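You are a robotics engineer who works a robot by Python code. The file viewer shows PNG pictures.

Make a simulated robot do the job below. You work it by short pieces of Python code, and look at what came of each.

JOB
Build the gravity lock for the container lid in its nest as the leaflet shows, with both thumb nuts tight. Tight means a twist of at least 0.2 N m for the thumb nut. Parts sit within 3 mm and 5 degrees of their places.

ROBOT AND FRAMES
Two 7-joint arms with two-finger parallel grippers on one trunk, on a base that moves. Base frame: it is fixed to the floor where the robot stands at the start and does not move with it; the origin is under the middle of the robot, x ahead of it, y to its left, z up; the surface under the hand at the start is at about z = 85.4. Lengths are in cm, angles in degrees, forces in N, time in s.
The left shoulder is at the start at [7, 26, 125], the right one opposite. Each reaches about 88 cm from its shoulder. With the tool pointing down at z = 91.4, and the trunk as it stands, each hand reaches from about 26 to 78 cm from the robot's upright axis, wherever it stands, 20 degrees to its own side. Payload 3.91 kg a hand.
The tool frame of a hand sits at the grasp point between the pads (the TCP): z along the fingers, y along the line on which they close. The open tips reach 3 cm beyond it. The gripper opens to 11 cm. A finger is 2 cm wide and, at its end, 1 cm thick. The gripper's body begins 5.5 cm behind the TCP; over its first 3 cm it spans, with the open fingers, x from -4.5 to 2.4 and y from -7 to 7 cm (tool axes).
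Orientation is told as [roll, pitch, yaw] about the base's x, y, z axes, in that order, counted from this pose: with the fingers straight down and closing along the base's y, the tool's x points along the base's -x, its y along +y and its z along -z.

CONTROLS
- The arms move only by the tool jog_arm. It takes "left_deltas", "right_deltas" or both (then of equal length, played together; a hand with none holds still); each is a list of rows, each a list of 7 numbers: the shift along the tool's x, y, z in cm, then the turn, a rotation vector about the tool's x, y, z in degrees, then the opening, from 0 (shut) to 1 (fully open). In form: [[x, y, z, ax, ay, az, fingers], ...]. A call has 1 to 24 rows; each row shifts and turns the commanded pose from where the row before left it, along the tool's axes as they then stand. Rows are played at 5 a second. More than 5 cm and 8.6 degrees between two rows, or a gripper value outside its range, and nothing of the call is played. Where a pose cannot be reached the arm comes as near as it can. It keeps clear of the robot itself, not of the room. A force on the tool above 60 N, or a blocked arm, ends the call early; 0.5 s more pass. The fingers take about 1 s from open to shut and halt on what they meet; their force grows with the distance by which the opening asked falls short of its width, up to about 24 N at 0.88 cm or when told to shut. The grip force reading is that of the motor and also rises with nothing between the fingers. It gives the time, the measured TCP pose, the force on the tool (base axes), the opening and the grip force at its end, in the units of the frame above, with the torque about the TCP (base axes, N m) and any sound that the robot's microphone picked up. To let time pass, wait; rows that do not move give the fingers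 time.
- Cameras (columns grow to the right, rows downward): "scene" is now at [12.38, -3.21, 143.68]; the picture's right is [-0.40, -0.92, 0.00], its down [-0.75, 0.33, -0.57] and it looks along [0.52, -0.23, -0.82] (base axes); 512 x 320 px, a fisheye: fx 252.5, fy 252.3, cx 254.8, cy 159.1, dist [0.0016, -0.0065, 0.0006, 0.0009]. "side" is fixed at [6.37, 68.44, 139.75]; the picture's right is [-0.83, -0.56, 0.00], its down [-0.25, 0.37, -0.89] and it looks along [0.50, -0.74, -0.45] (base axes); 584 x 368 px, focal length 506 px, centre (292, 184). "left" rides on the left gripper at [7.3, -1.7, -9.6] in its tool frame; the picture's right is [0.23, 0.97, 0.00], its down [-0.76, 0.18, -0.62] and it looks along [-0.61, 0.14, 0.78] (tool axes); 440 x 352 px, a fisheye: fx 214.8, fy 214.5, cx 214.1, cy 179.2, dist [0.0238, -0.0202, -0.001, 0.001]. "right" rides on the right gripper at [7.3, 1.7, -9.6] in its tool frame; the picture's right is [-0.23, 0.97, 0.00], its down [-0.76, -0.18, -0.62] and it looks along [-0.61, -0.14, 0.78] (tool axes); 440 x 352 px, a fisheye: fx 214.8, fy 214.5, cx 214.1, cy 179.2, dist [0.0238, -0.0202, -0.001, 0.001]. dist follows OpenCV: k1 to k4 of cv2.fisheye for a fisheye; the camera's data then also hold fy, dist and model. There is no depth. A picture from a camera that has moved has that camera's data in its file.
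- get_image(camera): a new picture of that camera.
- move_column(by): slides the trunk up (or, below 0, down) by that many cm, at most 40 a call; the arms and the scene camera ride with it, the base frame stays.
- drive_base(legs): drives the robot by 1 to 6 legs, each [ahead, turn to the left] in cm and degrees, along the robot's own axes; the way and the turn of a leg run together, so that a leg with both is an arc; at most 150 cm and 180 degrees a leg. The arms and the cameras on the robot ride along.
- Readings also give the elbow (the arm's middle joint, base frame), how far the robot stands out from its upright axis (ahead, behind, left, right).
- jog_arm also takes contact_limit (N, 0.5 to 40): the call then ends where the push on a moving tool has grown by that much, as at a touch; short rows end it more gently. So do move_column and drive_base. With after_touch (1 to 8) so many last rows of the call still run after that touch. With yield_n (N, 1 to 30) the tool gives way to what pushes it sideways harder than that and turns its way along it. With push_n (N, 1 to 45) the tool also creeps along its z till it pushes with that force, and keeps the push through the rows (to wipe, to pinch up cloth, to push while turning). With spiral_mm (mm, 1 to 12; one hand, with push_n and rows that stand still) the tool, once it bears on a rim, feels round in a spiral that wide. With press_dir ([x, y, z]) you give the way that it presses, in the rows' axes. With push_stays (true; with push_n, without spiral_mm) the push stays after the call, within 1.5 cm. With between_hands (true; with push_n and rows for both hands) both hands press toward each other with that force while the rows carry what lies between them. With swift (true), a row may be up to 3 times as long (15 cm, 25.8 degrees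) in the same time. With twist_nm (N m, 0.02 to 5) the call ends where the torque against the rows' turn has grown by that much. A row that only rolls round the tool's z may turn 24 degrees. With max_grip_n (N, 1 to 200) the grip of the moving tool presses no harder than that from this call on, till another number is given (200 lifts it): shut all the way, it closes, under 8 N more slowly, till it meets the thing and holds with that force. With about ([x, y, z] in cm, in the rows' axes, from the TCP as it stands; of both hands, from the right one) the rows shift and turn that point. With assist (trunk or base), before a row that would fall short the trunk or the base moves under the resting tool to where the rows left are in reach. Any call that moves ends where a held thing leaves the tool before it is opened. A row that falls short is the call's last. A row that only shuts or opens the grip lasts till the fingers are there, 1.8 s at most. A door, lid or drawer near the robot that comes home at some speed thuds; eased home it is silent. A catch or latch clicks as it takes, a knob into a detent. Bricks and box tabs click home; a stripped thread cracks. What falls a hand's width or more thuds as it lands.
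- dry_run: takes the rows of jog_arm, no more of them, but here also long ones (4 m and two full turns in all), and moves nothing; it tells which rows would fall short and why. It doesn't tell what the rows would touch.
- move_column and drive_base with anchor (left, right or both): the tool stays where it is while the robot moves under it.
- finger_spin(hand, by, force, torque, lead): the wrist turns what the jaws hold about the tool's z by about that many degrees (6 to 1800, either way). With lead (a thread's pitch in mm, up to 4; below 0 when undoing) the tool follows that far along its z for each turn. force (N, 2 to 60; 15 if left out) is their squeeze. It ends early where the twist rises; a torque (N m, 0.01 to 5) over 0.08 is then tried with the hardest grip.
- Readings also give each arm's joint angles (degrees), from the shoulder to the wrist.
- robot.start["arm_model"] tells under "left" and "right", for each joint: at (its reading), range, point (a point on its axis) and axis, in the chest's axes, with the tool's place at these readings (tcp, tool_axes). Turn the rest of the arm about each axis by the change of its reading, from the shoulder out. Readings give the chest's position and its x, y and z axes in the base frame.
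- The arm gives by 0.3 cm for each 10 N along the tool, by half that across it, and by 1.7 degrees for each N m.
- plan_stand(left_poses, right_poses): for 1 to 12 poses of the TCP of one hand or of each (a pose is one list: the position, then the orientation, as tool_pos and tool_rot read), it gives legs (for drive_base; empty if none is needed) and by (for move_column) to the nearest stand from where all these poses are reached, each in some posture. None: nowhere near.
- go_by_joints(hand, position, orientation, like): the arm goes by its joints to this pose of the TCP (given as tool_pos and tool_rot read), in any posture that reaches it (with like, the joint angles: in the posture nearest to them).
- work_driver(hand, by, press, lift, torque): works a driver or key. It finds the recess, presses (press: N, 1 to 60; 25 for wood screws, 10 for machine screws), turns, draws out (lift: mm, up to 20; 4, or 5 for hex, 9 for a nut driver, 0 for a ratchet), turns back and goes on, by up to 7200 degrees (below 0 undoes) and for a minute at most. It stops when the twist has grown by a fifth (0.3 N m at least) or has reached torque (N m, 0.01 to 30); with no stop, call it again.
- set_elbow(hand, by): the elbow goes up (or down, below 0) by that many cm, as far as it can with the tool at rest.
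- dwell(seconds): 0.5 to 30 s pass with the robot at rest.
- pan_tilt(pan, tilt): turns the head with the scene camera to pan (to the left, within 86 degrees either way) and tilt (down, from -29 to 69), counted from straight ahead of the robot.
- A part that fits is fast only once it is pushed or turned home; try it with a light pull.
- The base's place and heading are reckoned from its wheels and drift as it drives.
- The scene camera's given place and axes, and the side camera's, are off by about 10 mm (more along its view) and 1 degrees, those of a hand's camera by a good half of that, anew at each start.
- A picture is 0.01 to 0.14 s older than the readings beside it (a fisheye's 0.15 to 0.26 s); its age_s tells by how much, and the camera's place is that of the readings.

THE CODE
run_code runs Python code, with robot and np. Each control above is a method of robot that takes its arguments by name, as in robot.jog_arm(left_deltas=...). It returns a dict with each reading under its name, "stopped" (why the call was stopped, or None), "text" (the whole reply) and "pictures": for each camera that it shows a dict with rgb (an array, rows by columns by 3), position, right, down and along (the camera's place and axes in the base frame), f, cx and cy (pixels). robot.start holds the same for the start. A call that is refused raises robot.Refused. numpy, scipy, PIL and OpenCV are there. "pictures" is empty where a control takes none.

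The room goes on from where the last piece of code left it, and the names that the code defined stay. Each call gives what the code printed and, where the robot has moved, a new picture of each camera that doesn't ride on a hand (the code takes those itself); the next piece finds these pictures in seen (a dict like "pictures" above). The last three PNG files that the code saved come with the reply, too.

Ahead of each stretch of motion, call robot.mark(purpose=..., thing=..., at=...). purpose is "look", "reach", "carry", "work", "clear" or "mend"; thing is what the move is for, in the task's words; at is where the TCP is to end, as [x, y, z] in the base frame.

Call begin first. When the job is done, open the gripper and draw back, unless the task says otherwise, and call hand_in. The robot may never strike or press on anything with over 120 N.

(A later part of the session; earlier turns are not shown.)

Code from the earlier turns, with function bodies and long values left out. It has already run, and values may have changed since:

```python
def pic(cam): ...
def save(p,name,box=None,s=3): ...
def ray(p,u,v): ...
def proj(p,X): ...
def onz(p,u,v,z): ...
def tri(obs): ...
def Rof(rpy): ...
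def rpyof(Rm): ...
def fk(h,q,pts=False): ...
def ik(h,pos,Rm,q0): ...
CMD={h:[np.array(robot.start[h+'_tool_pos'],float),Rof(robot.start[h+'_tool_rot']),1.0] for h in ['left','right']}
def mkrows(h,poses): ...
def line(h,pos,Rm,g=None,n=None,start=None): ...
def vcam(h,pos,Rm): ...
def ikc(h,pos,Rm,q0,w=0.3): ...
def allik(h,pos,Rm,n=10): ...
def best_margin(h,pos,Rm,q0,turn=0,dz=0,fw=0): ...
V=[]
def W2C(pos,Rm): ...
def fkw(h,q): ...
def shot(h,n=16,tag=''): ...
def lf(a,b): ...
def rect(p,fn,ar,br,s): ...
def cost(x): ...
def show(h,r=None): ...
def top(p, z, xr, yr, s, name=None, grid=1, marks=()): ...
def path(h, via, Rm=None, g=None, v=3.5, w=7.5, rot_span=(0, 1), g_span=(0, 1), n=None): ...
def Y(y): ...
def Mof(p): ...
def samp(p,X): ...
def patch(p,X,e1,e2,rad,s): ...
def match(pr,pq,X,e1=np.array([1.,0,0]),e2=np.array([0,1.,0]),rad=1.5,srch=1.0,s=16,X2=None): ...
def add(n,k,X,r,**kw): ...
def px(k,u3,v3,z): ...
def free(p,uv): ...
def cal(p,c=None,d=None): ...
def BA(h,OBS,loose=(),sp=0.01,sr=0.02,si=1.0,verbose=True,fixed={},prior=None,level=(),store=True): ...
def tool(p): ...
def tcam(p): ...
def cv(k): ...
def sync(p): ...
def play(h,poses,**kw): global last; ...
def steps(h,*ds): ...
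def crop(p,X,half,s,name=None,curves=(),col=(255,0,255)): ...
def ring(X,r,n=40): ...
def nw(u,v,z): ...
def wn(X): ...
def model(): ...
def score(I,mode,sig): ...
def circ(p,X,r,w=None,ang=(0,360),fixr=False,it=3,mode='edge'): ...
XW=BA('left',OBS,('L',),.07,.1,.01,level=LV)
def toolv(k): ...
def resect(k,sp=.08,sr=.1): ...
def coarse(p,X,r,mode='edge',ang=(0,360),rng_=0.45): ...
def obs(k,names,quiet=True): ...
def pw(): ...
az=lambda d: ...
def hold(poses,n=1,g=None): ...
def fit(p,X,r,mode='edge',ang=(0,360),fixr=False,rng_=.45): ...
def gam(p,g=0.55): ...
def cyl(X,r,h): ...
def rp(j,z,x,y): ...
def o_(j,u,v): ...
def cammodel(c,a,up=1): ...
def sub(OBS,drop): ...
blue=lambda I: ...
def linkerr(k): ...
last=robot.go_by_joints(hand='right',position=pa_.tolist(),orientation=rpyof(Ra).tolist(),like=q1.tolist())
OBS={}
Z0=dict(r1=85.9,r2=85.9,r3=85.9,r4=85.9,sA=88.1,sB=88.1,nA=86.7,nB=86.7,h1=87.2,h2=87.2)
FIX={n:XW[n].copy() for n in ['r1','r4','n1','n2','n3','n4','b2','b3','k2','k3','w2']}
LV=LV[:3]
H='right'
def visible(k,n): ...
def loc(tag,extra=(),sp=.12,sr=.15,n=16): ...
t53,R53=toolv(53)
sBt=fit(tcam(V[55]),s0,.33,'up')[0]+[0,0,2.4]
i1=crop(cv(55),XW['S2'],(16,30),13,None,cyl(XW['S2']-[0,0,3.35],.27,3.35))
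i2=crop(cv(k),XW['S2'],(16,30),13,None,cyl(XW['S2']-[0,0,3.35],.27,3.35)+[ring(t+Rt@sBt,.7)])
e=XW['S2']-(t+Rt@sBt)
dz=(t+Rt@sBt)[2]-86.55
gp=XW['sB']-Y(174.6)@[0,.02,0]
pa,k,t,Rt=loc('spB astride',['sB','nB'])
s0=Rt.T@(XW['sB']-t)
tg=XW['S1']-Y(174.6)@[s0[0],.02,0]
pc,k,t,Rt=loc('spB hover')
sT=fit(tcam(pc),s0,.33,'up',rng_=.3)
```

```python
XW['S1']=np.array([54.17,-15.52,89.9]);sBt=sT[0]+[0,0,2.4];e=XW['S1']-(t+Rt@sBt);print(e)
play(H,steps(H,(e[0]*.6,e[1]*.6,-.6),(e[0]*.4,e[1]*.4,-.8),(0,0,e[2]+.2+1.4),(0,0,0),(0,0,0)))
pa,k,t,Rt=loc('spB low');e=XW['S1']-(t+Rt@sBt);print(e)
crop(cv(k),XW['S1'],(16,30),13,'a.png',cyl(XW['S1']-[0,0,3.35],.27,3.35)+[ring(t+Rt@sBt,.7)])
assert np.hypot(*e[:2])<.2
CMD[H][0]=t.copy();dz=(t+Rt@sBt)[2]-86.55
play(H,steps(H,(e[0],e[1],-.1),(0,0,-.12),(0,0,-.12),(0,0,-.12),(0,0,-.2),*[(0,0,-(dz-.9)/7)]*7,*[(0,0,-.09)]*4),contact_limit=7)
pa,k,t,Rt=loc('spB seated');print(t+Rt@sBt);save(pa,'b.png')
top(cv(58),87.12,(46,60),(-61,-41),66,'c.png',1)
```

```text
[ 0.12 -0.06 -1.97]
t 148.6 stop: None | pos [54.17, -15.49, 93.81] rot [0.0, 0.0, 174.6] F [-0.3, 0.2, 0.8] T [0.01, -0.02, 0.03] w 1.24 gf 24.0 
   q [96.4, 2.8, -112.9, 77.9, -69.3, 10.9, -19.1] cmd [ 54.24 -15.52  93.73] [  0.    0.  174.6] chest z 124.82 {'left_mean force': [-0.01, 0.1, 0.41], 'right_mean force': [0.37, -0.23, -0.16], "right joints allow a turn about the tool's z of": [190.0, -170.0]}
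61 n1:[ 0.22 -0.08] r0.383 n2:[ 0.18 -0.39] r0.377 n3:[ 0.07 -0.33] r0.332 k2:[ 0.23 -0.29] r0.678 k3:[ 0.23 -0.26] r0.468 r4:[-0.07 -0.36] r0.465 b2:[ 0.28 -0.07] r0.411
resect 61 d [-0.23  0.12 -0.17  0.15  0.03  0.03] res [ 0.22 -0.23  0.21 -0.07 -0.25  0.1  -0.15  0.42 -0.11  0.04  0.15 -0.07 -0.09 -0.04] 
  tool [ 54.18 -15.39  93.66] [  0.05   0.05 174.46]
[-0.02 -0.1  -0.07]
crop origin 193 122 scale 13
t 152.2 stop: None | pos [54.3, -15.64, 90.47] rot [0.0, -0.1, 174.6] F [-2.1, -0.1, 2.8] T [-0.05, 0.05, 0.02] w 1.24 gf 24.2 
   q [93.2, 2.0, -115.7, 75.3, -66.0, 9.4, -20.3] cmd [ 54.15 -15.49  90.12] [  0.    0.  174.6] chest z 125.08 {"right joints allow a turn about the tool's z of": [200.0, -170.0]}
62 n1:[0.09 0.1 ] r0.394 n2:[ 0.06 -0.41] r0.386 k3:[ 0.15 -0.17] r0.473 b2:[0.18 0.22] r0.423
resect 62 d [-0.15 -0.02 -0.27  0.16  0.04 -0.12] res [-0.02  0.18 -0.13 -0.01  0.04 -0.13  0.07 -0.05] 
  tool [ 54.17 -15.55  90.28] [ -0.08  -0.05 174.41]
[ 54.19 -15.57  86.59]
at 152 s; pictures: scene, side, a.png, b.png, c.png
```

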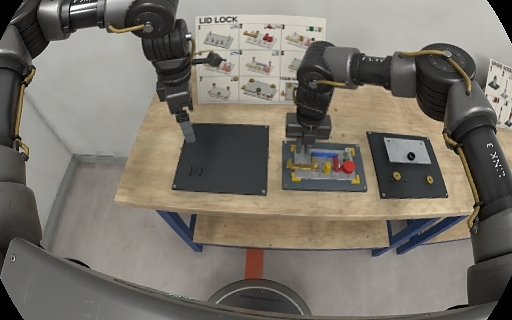

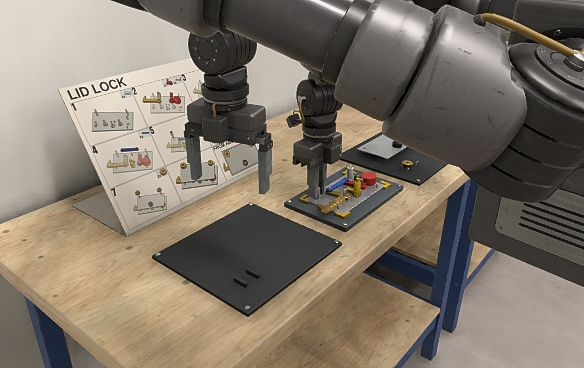

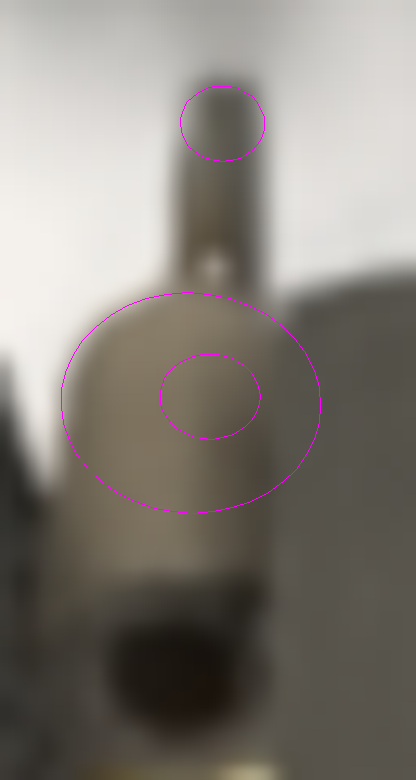

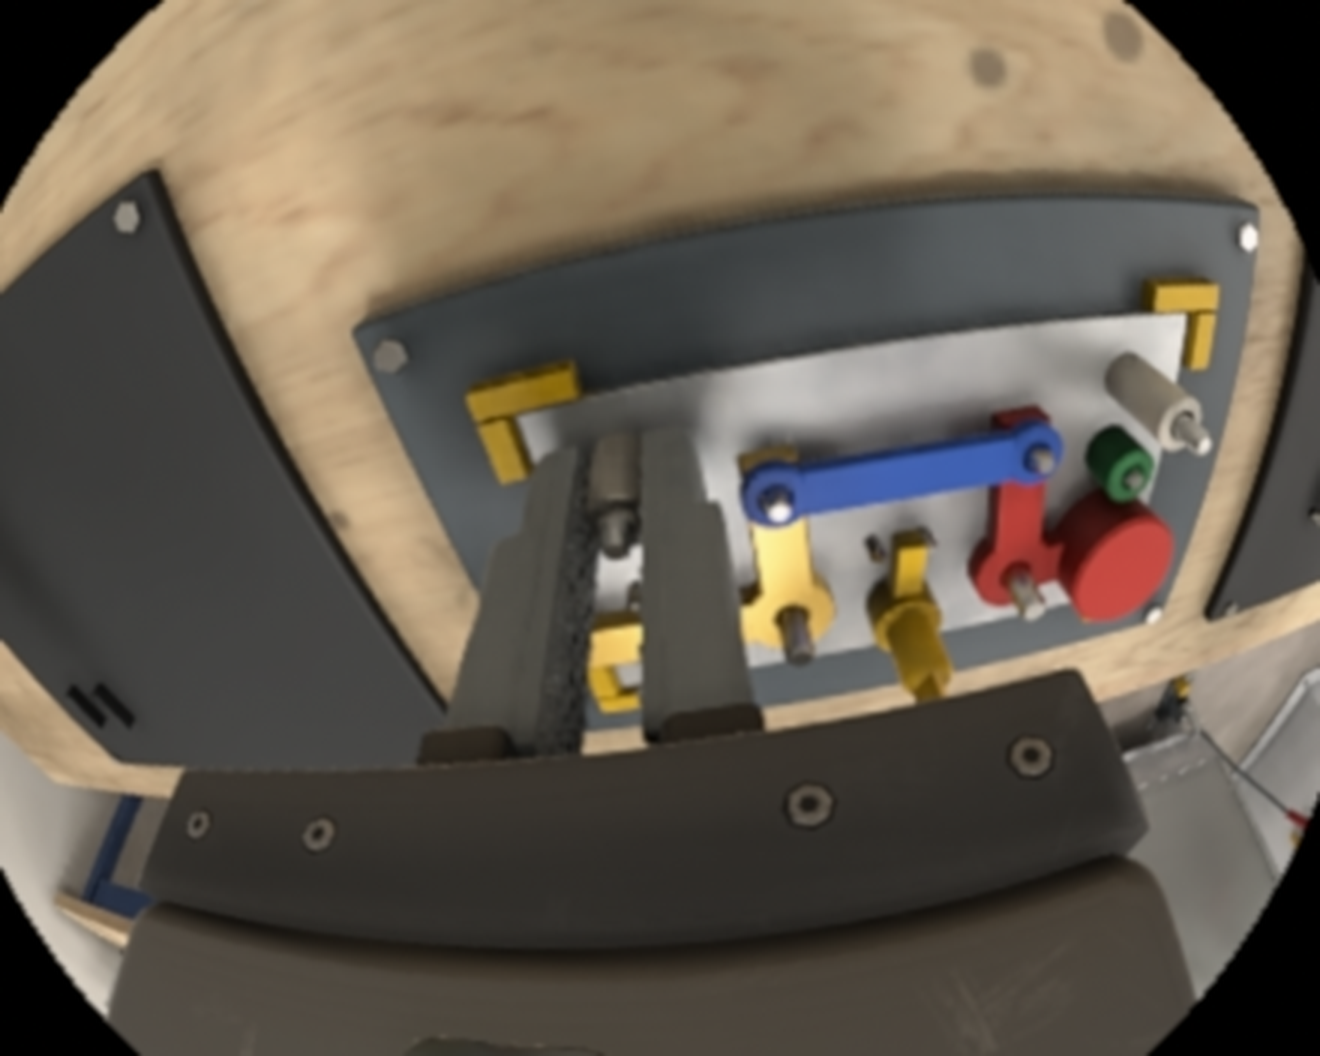

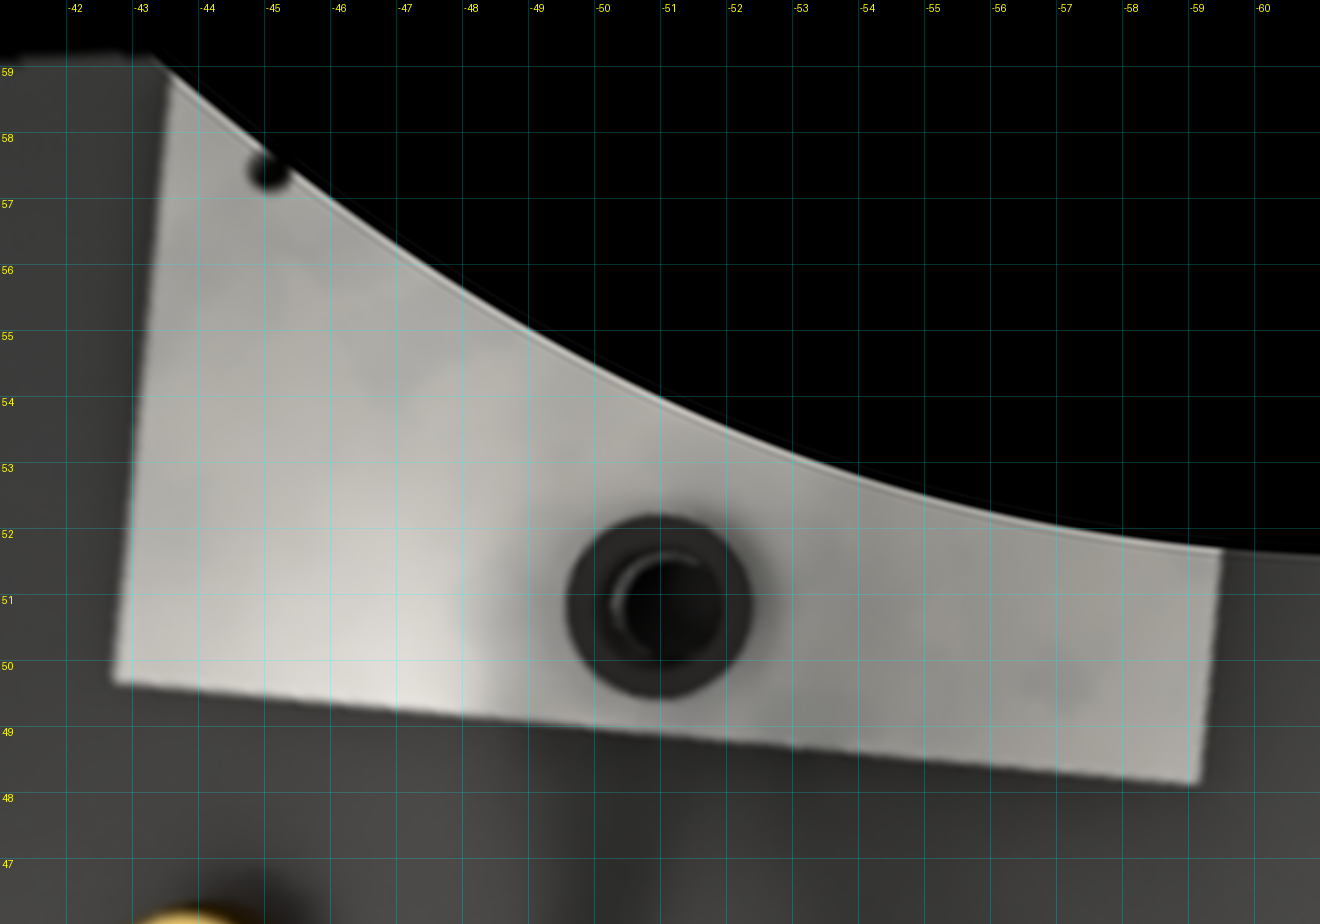

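```python
CMD[H][0]=t-[0,0,.15]
robot.mark(purpose="clear",thing="second spacer",at=[54.17,-15.55,94.5])
play(H,steps(H,(-.03,0,.12,.13),(0,0,0,.18),(0,0,0.1,.19),(0,0,1.2,.2),(0,0,2.8,.22)))
gp=np.array([53.5,-51.35])
robot.mark(purpose="reach",thing="cover",at=[*gp,89.5])
play(H,hold(path(H,[(54,-18,98.5),(*gp,98),(*gp,93.5)],Y(264.6),1.0,v=3.8,w=8.3,g_span=(.08,.7)),2))
pa,k,t,Rt=loc('over cover',['h1','h2','nA','nB']);save(pa,'a.png')
top(cv(k),87.15,(46,60),(-61,-41),66,'c.png',1)
```

```text
t 153.8 stop: None | pos [54.02, -15.46, 94.6] rot [0.0, 0.0, 174.6] F [0.2, 0.0, 0.3] T [0.01, -0.01, -0.02] w 2.46 gf 0.1 
   q [97.3, 3.1, -113.1, 78.6, -69.1, 11.5, -18.7] cmd [ 54.14 -15.55  94.35] [  0.    0.  174.6] chest z 125.08 {"right joints allow a turn about the tool's z of": [190.0, -170.0]}
t 156.8 stop: None | pos [53.5, -51.42, 93.85] rot [-0.2, 0.1, -95.4] F [-0.2, -0.1, -0.4] T [0.0, 0.02, -0.04] w 10.94 gf 0.0 
   q [100.3, 34.1, -128.0, 66.6, -63.1, 20.3, -150.3] cmd [ 53.5  -51.35  93.5 ] [  0.    0.  -95.4] chest z 124.92 {'left_mean force': [-0.24, 0.41, -0.06], 'right_mean force': [-0.48, -0.52, 0.36], "right joints allow a turn about the tool's z of": [330.0, -30.0]}
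63 r4:[-0.24  0.12] r0.377 h1:[-0.12  0.19] r0.332 h2:[-0.09  0.15] r0.312 nA:[-0.19  0.14] r0.349 nB:[0.58 0.45] r0.214 BAD
resect 63 d [ 0.11 -0.17 -0.05 -0.04 -0.08 -0.24] res [-0.08 -0.15  0.04 -0.02 -0.09  0.15  0.12 -0.01] 
  tool [ 53.59 -51.51  93.68] [  0.02   0.07 -95.81]
at 157 s; pictures: scene, side, a.png, c.png
```

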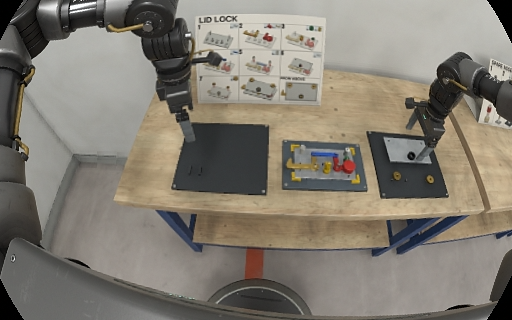

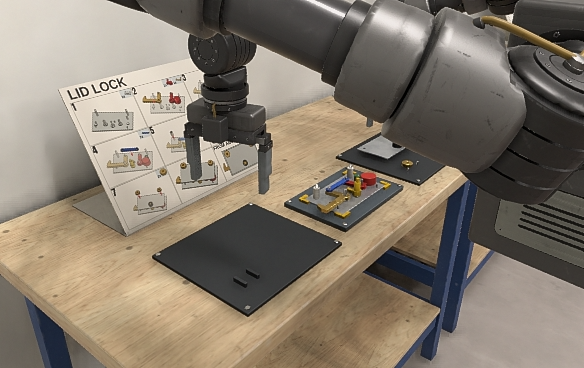

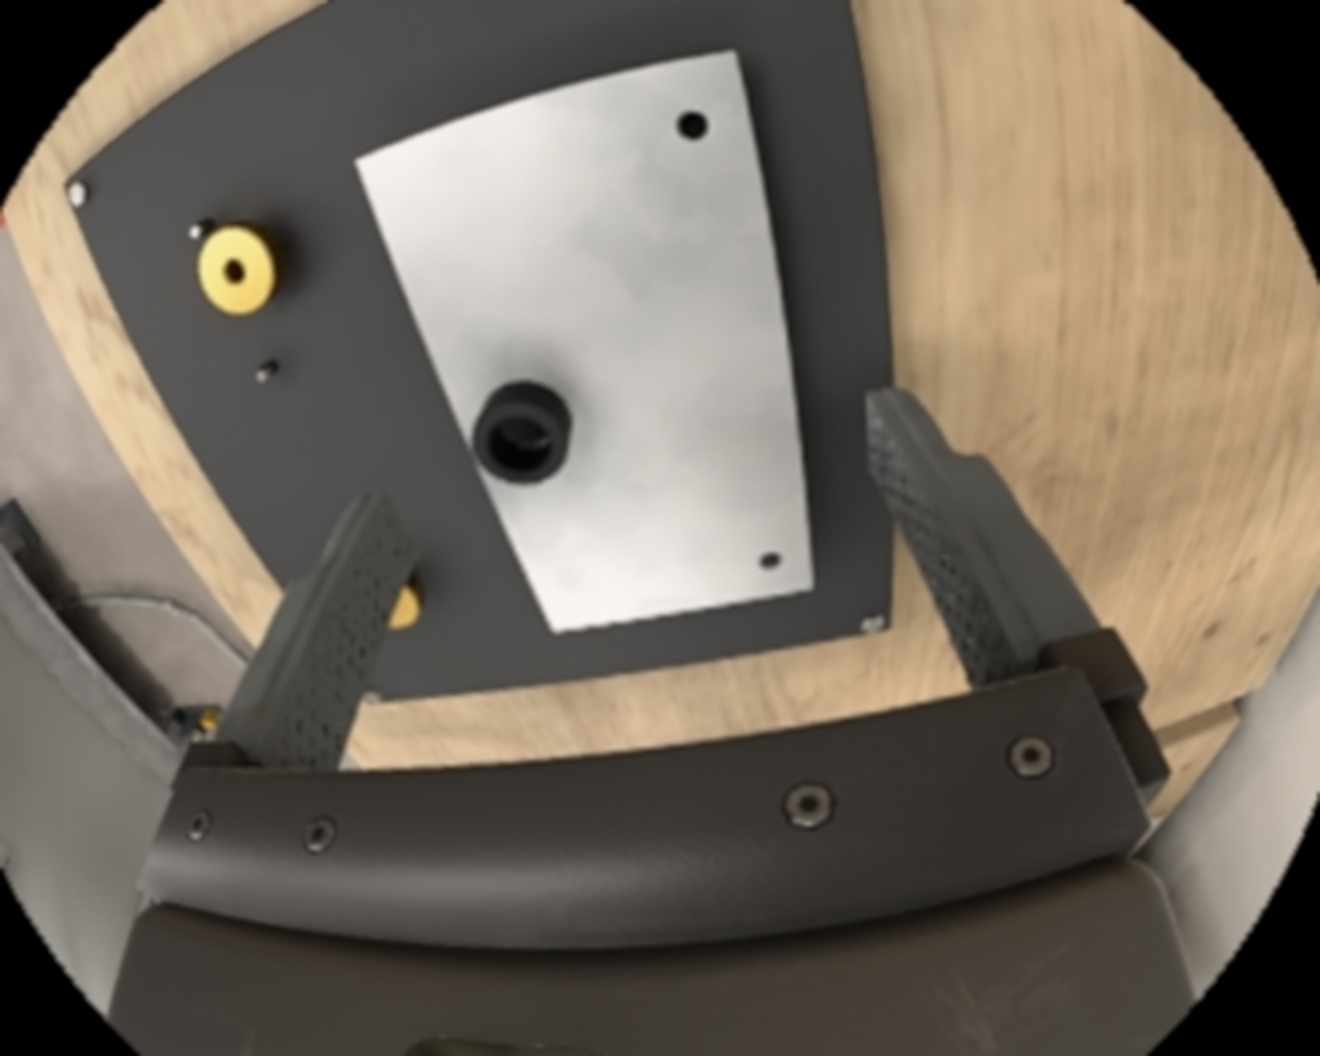

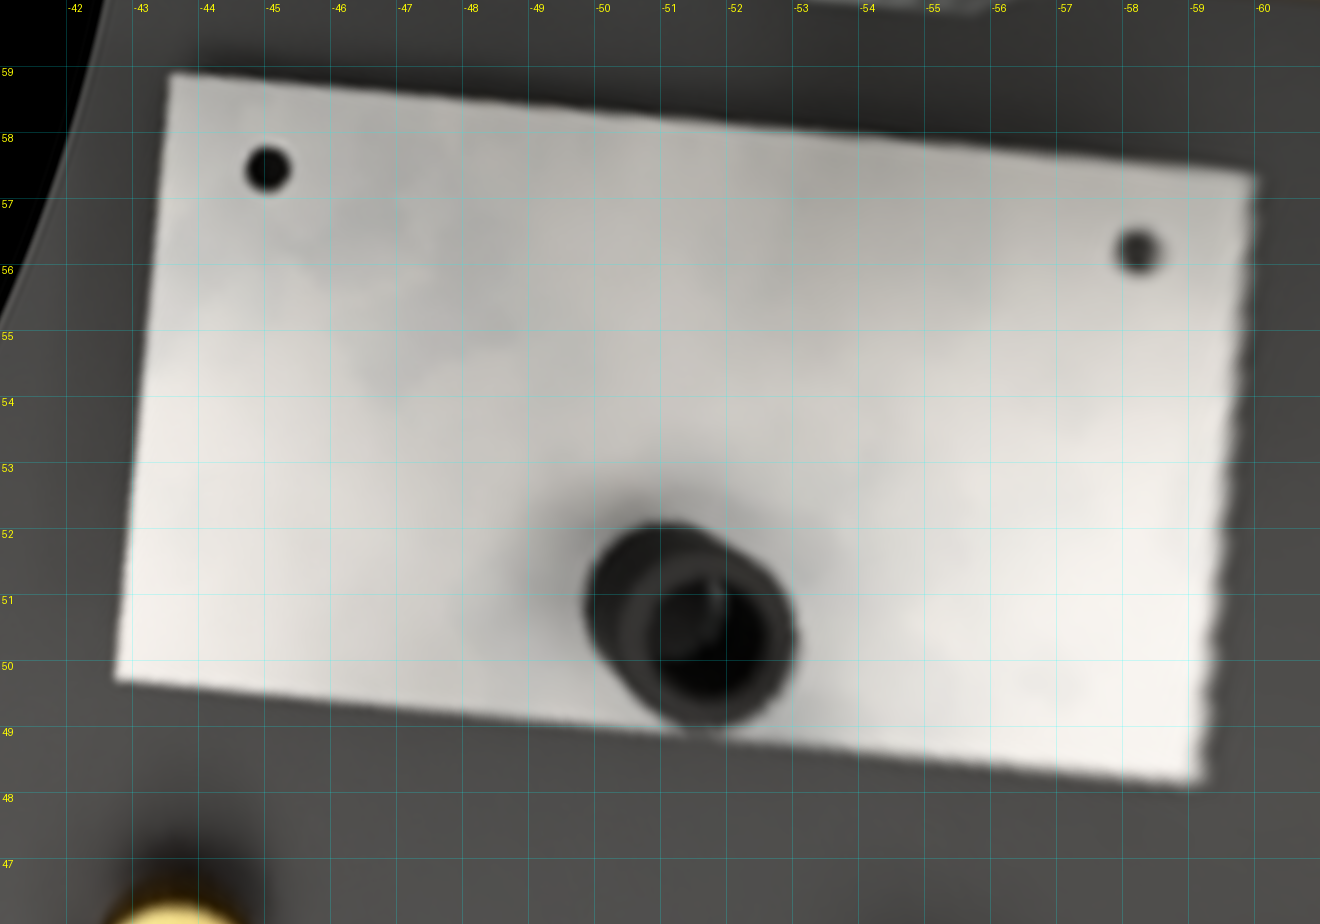

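```python
LV=LV+[('h1','h2'),('nA','nB'),('sA','sB')]
XW.update(BA('right',sub(OBS,(54,56,57,59,62)),('R',),.12,.15,.01,fixed=FIX,level=LV,verbose=False));print({n:XW[n].round(2).tolist() for n in Z0 if n in XW})
t,Rt=toolv(63);print(t,rpyof(Rt));CMD[H][0]=t.copy();gp=np.array([53.49,-51.37])
play(H,hold(path(H,[(*gp,92),(*gp,89.5)],Y(264.8),0.97,v=1.8),2),contact_limit=5)
pa,k,t,Rt=loc('cover astride',['h1','h2','nA']);h1t,h2t=Rt.T@(XW['h1']-t),Rt.T@(XW['h2']-t);print(h1t,h2t)
assert abs((h1t+h2t)[1]/2-3.3)<.35
play(H,steps(H,(0,0,0,0.88),(0,0,0,0.7),(0,0,0,0.7)))
pb,k,t,Rt=loc('cover gripped',['nA'])
print(fit(tcam(pb),h1t,.33,'up'),fit(tcam(pb),h2t,.33,'up'));save(pb,'a.png')
```

```text
cost 115.9 cal [0.372, 0.623, 0.544, 0.268, -0.348, -0.284, 0.001, 0.0, -0.001, -0.001] sd [0.06, 0.05, 0.05, 0.07, 0.09, 0.06, 0.01, 0.01, 0.01, 0.01]
{'r1': [61.75, -39.88, 85.9], 'r3': [37.32, -62.05, 85.87], 'r4': [39.57, -37.83, 85.91], 'sA': [47.87, -40.04, 88.23], 'sB': [43.3, -49.77, 88.21], 'nA': [44.8, -43.63, 86.93], 'nB': [42.61, -56.12, 86.92], 'h1': [57.44, -45.05, 87.15], 'h2': [56.19, -58.23, 87.14]}
[ 53.6  -51.48  93.71] [  0.04   0.04 -95.82]
t 159.1 stop: None | pos [53.39, -51.37, 89.4] rot [-0.2, 0.1, -95.5] F [0.6, 0.2, -0.1] T [0.0, -0.02, -0.02] w 10.94 gf 0.0 
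   q [95.3, 33.2, -128.1, 64.0, -59.4, 18.9, -150.3] cmd [ 53.49 -51.37  89.5 ] [  0.    0.  -95.2] chest z 124.91 {'left_mean force': [-0.42, -0.18, 0.05], 'right_mean force': [0.05, 0.1, -0.38], "right joints allow a turn about the tool's z of": [340.0, -30.0]}
64 h1:[-0.12 -0.  ] r0.339 h2:[-0.1  -0.02] r0.314 nA:[-0.09 -0.04] r0.359
resect 64 d [ 0.12 -0.01  0.02  0.1   0.02 -0.09] res [-0.07 -0.05  0.01  0.08  0.05 -0.05] 
  tool [ 53.49 -51.39  89.41] [ -0.1    0.21 -95.66]
[6.69 3.31 2.28] [-6.55  3.37  2.24]
t 160.2 stop: None | pos [53.5, -51.32, 89.53] rot [-0.3, 0.1, -95.5] F [-0.8, 0.4, 3.2] T [0.03, -0.11, 0.01] w 9.18 gf 24.5 
   q [95.3, 33.1, -128.2, 63.9, -59.4, 19.0, -150.4] cmd [ 53.49 -51.37  89.5 ] [  0.    0.  -95.2] chest z 124.91 {'left_mean force': [0.1, -0.21, 0.02], 'right_mean force': [-0.29, 0.12, 0.32], "right joints allow a turn about the tool's z of": [340.0, -30.0]}
65 nA:[0.02 0.17] r0.358
resect 65 d [-0.01 -0.15  0.01 -0.04  0.01  0.04] res [0.01 0.01] 
  tool [ 53.52 -51.38  89.44] [ -0.04   0.12 -95.59]
(array([6.7 , 3.28, 2.28]), 0.342, 0.001) (array([-6.54,  3.33,  2.24]), 0.314, 0.007)
at 160 s; pictures: scene, side, a.png
```

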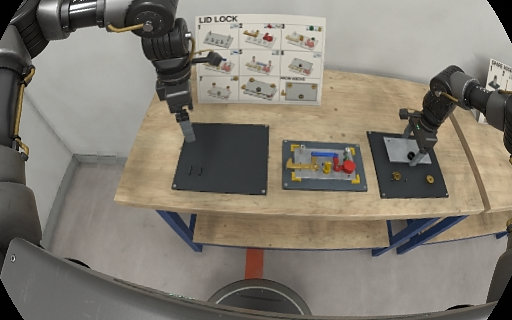

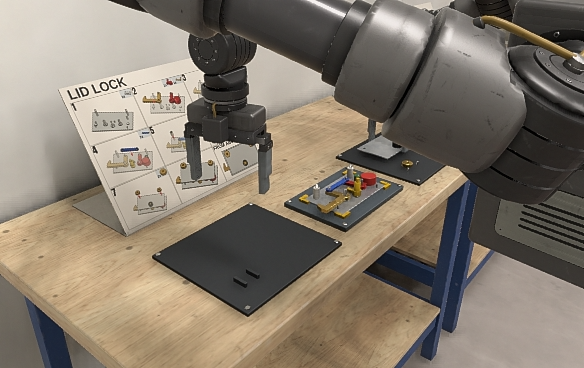

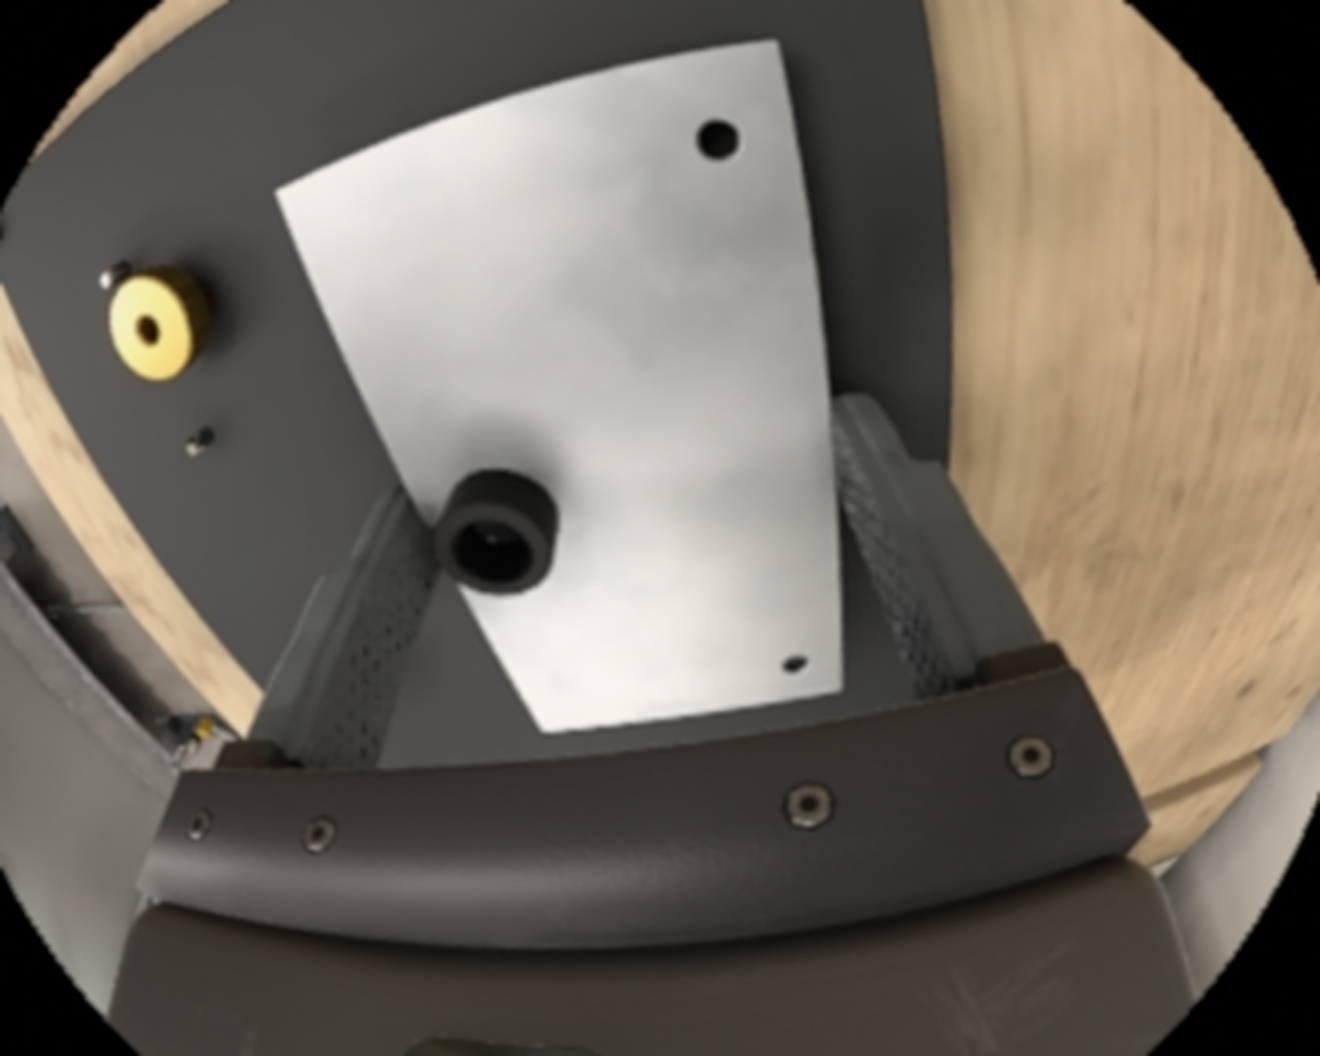

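```python
A1,A2=np.array([6.7,3.28,2.28]),np.array([-6.54,3.33,2.24])
XW['S1']=np.array([54.18,-15.5,89.9]);XW['S2']=np.array([52.94,-28.62,89.9])
psi=az(XW['S1']-XW['S2'])+180+az(A1-A2);tg=(XW['S1']+XW['S2'])/2-Y(psi)@((A1+A2)/2);print(psi,tg)
CMD[H][0]=t.copy()
robot.mark(purpose="carry",thing="cover",at=[*tg[:2],91.5])
play(H,hold(path(H,[(*t[:2],96.5),(*tg[:2],97.5),(*tg[:2],94)],Y(psi+.2),v=3.2),2))
pa,k,t,Rt=loc('cover hover');save(pa,'a.png')
print(fit(tcam(pa),A1,.33,'edge',rng_=.2),fit(tcam(pa),A2,.33,'edge',rng_=.2))
save(np.hstack([np.array(top(tcam(q),2.26,(-9,9),(-5.5,5.5),55,grid=1)) for q in (pb,pa)]),'b.png',s=1)
```

```text
264.3845151860356 [ 50.26 -21.82  92.16]
t 163.4 stop: None | pos [50.31, -21.58, 94.05] rot [-0.3, 0.1, -95.5] F [-0.5, 0.1, -3.4] T [-0.03, 0.0, 0.0] w 9.18 gf 24.1 
   q [98.2, 14.2, -113.4, 93.0, -68.2, 7.0, -106.2] cmd [ 50.26 -21.82  94.  ] [  0.     0.   -95.42] chest z 124.91 {'left_mean force': [0.05, 0.06, 0.03], 'right_mean force': [0.09, 0.4, -3.56], "right joints allow a turn about the tool's z of": [280.0, -70.0]}
66 n3:[-0.38 -0.23] r0.335 n4:[-0.05  0.12] r0.367 k3:[0.08 0.1 ] r0.468
resect 66 d [-0.04 -0.37 -0.05  0.74 -0.24 -0.14] res [ 1.12 -0.27 -0.18 -0.13 -0.15  0.48] 
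  tool [ 50.34 -21.87  93.88] [  0.03   1.01 -95.67]
(array([6.7 , 3.29, 2.28]), 0.356, 0.006) (array([-6.51,  3.32,  2.24]), 0.362, 0.007)
at 163 s; pictures: scene, side, a.png, b.png
```

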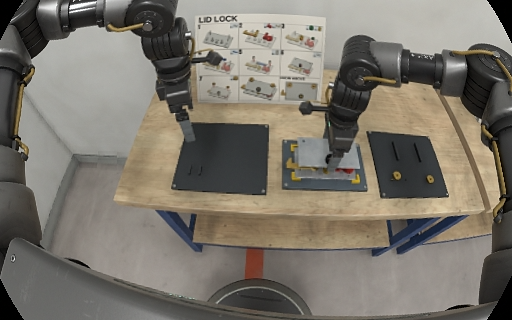

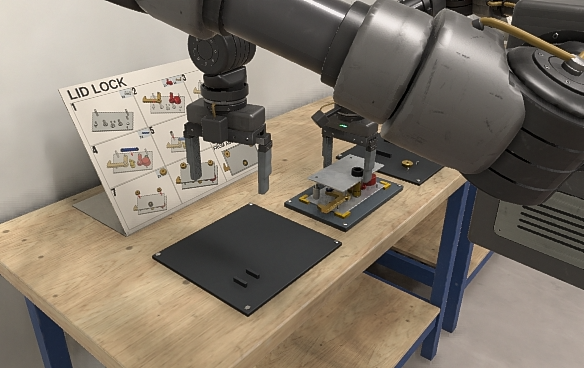

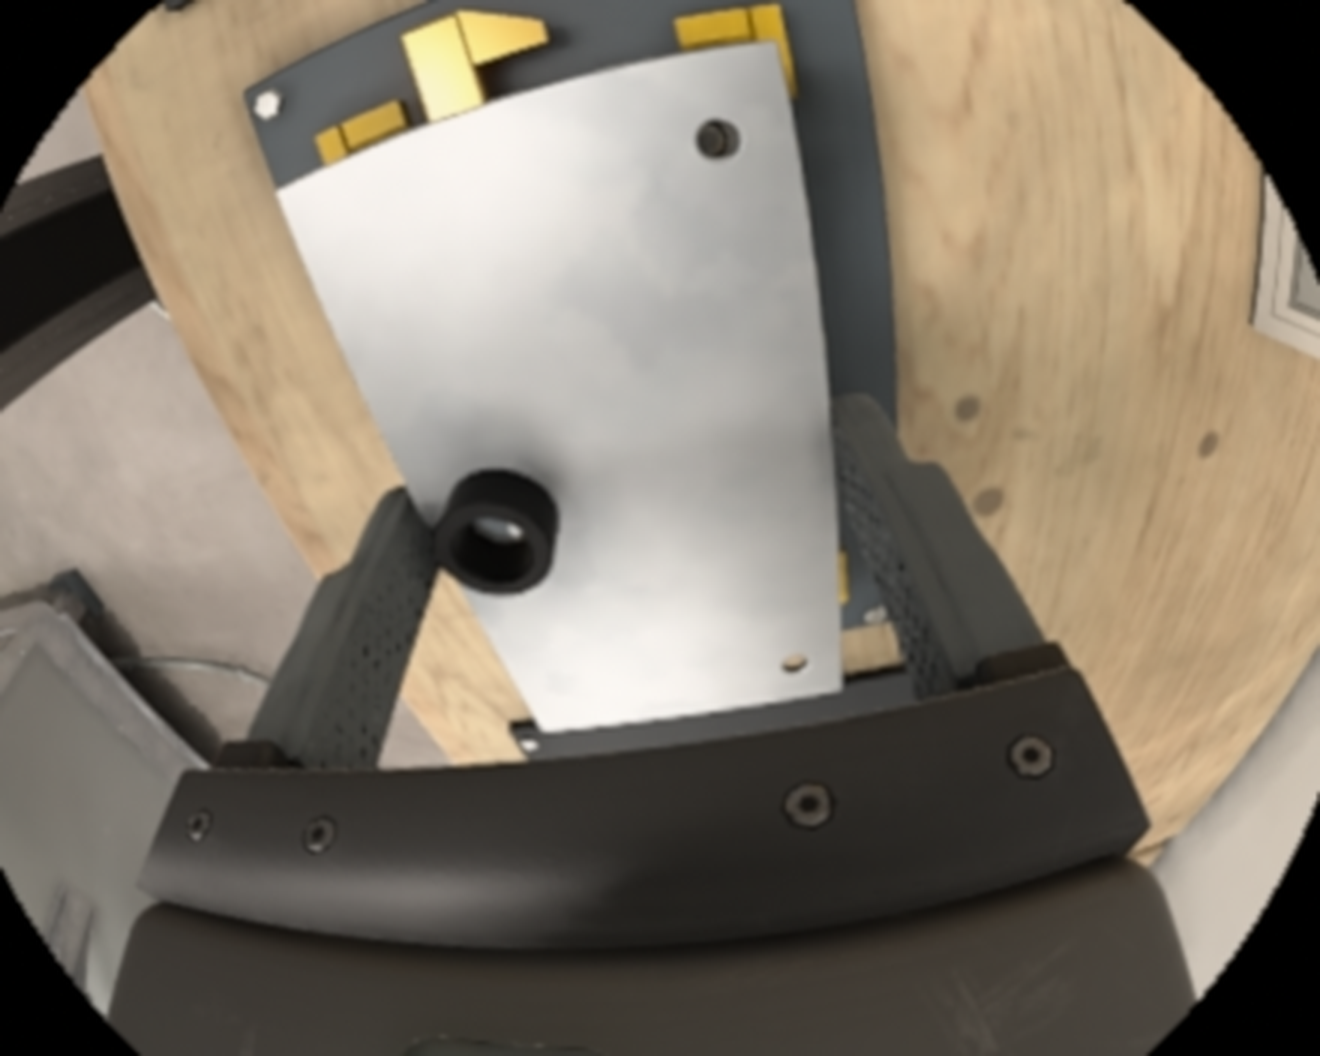

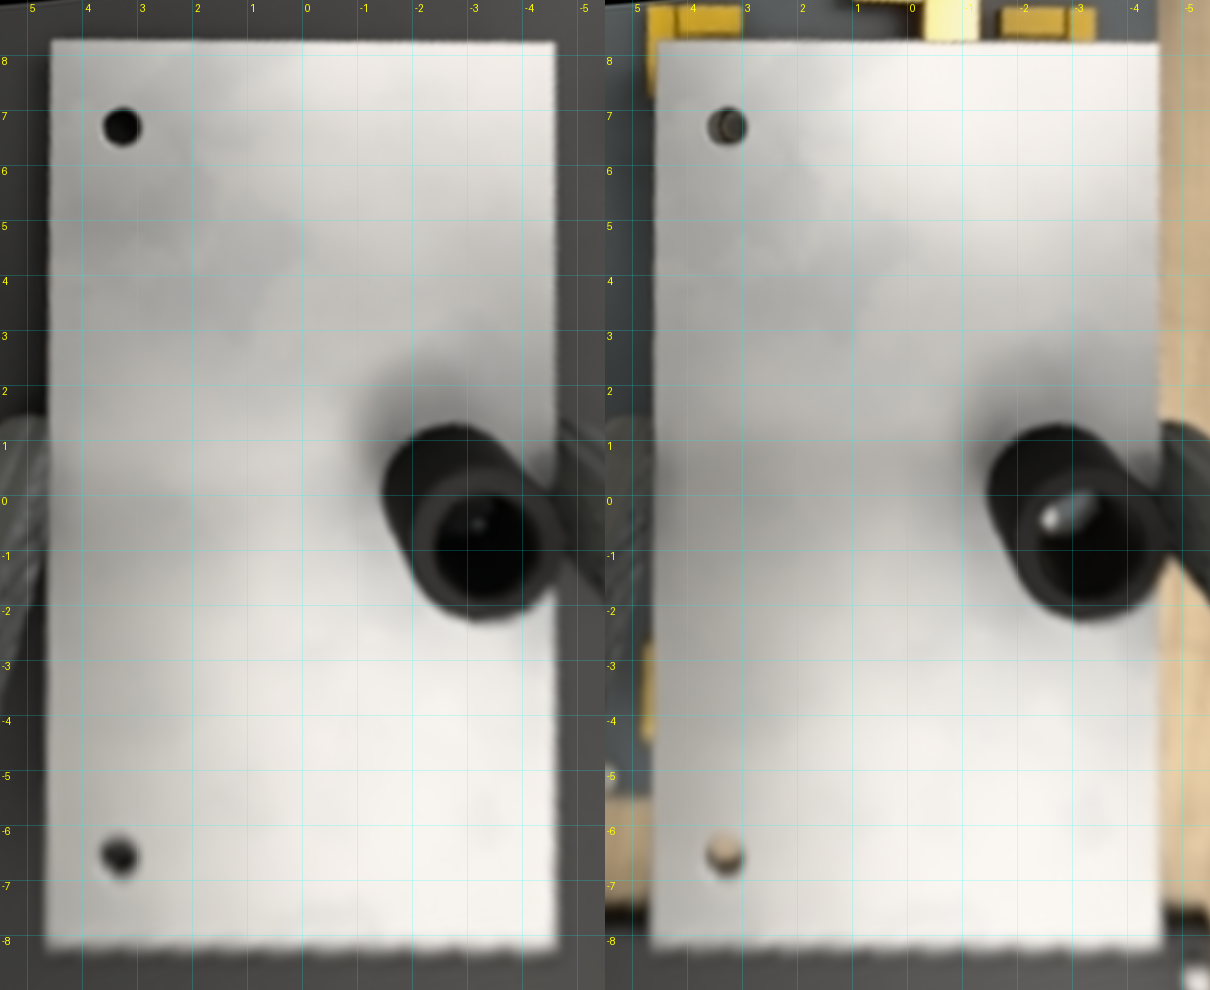

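```python
OBS['n3'].pop(66)
def cloc(k):
    obs(k,['n4','k2','k3','n2']);t,Rt=resect(k,.12,.15)
    e1,e2=XW['S1']-(t+Rt@A1),XW['S2']-(t+Rt@A2);dy=az(XW['S1']-XW['S2'])-az(Rt@(A1-A2));print('e1',e1,'e2',e2,'dyaw',dy)
    return t,Rt,(e1+e2)/2,dy
t,Rt,e,dy=cloc(66)
i1=crop(gam(cv(66),.6),XW['S1'],14,20,None,[ring(XW['S1'],.3)])
assert np.hypot(*e[:2])<.3
CMD[H][0]=t.copy();Rn=Y(rpyof(CMD[H][1])[2]+dy)
play(H,[(p,Rn,g) for p,_,g in steps(H,(e[0],e[1],-.35),(0,0,-.35),(0,0,-.3),(0,0,e[2]+.3+.25+1.0),(0,0,0),(0,0,0))],contact_limit=4)
pa=shot(H,tag='cover low');k=pa['i'];t,Rt,e,dy=cloc(k)
i2=crop(gam(cv(k),.6),XW['S1'],14,20,None,[ring(XW['S1'],.3)]);save(np.hstack([i1,i2]),'a.png',s=1)
```

```text
66 n4:[-0.05  0.12] r0.367 k2:[0.11 0.07] r0.651 k3:[0.08 0.1 ] r0.468 n2:[0.09 0.1 ] r0.443
resect 66 d [-0.01 -0.08 -0.09 -0.13  0.03 -0.16] res [-0.    0.2   0.05 -0.01 -0.13 -0.11  0.07 -0.03] 
  tool [ 50.32 -21.72  93.96] [ -0.16   0.12 -95.7 ]
e1 [-0.06 -0.12 -1.78] e2 [-0.04 -0.06 -1.79] dyaw 0.0888143010159439
crop origin 221 32 scale 20
t 164.7 stop: None | pos [50.39, -21.91, 92.67] rot [-0.3, 0.1, -95.5] F [0.5, -0.4, -2.9] T [-0.02, -0.02, 0.01] w 9.18 gf 24.3 
   q [96.9, 14.3, -114.0, 92.7, -67.4, 5.9, -106.7] cmd [ 50.27 -21.82  92.72] [  0.     0.   -95.33] chest z 124.91 {'left_mean force': [0.29, 0.01, -0.2], 'right_mean force': [0.21, -0.1, -3.69], "right joints allow a turn about the tool's z of": [280.0, -70.0]}
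67 n4:[-0.15  0.13] r0.38 k2:[ 0.12 -0.17] r0.673 k3:[ 0.1  -0.09] r0.468 n2:[ 0.02 -0.24] r0.404
resect 67 d [ 0.04 -0.09 -0.23  0.07  0.05 -0.02] res [ 0.15 -0.08 -0.01 -0.02 -0.12 -0.   -0.02  0.08] 
  tool [ 50.26 -21.93  92.66] [ -0.19   0.2  -95.61]
e1 [ 0.01  0.07 -0.5 ] e2 [ 0.01  0.13 -0.49] dyaw -0.00831058469155721
crop origin 224 30 scale 20
at 165 s; pictures: scene, side, a.png
```

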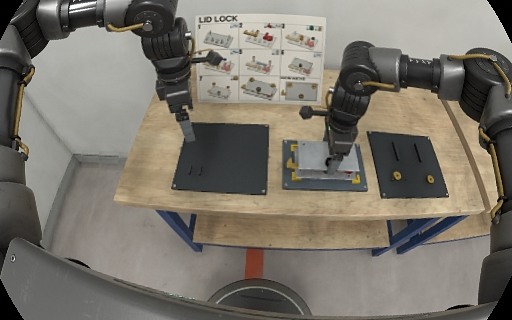

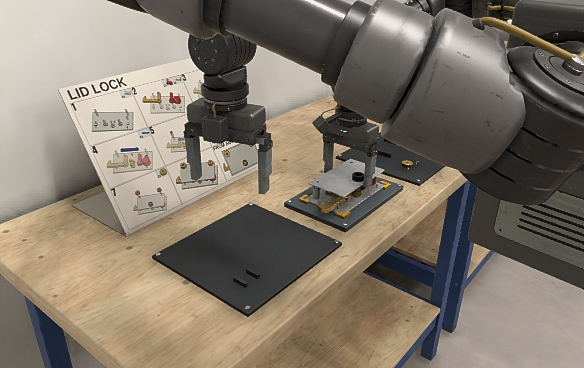

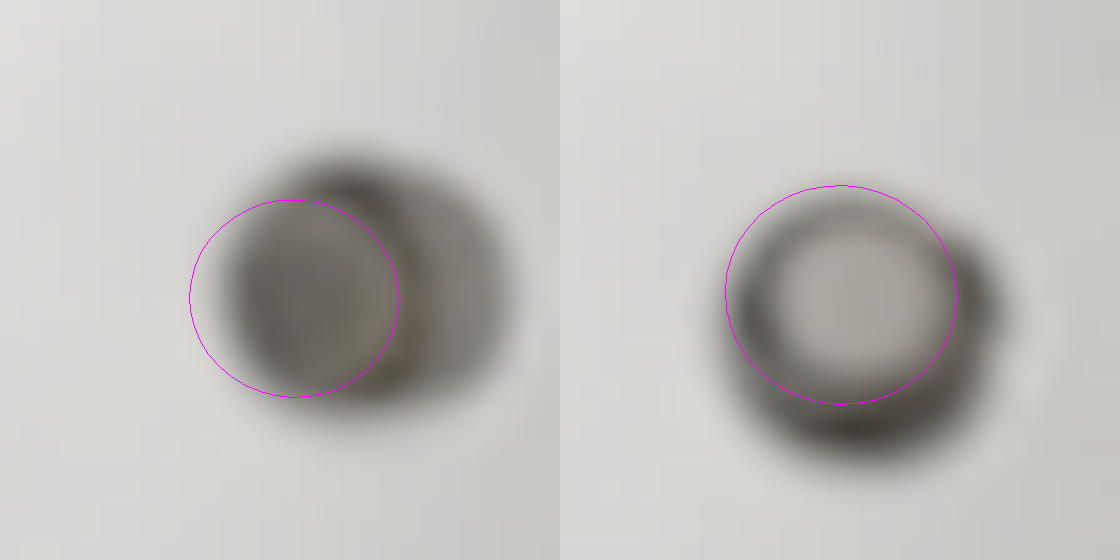

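```python
CMD[H][0]=t.copy()
play(H,steps(H,(.03,.07,-.05),(0,0,-.08),(0,0,-.1),(0,0,-.1),(0,0,-.12),(0,0,-.15),(0,0,-.18),(0,0,-.15),*[(0,0,-.09)]*4,(0,0,0),(0,0,0)),contact_limit=6)
pa=shot(H,tag='cover seated');k=pa['i'];t,Rt,e,dy=cloc(k);save(pa,'a.png')
save(np.hstack([np.array(top(tcam(V[j]),2.26,(-9,9),(-5.5,5.5),55,grid=1)) for j in (67,k)]),'b.png',s=1)
```

```text
t 167.8 stop: stopped in row 13 (right hand): the force on the tool changed by as much as was asked; the commanded pose now lies on the row's line, as far along as the tool got | pos [50.2, -21.71, 91.78] rot [-0.2, 0.1, -95.5] F [0.6, 0.1, -2.3] T [0.01, -0.04, 0.02] w 9.18 gf 24.0 
   q [95.8, 14.0, -114.4, 92.0, -66.8, 4.9, -107.0] cmd [ 50.2  -21.71  91.68] [  0.     0.   -95.33] chest z 124.9 {"right joints allow a turn about the tool's z of": [280.0, -80.0], 'stopped in row 13 (right hand)': "the force on the tool changed by as much as was asked; the commanded pose now lies on the row's line, as far along as the tool got"}
68 n4:[-0.08  0.02] r0.369 k2:[-0.02 -0.05] r0.662 k3:[-0.03 -0.01] r0.466 n2:[-0.13 -0.01] r0.354
resect 68 d [ 0.1  -0.02 -0.04  0.    0.13  0.02] res [ 0.59 -0.   -0.02 -0.05 -0.2  -0.02 -0.1   0.07] 
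  tool [ 50.24 -21.83  91.64] [ -0.28   0.05 -95.57]
e1 [ 0.04 -0.02  0.55] e2 [0.03 0.04 0.52] dyaw -0.04631539636254445
at 168 s; pictures: scene, side, a.png, b.png
```

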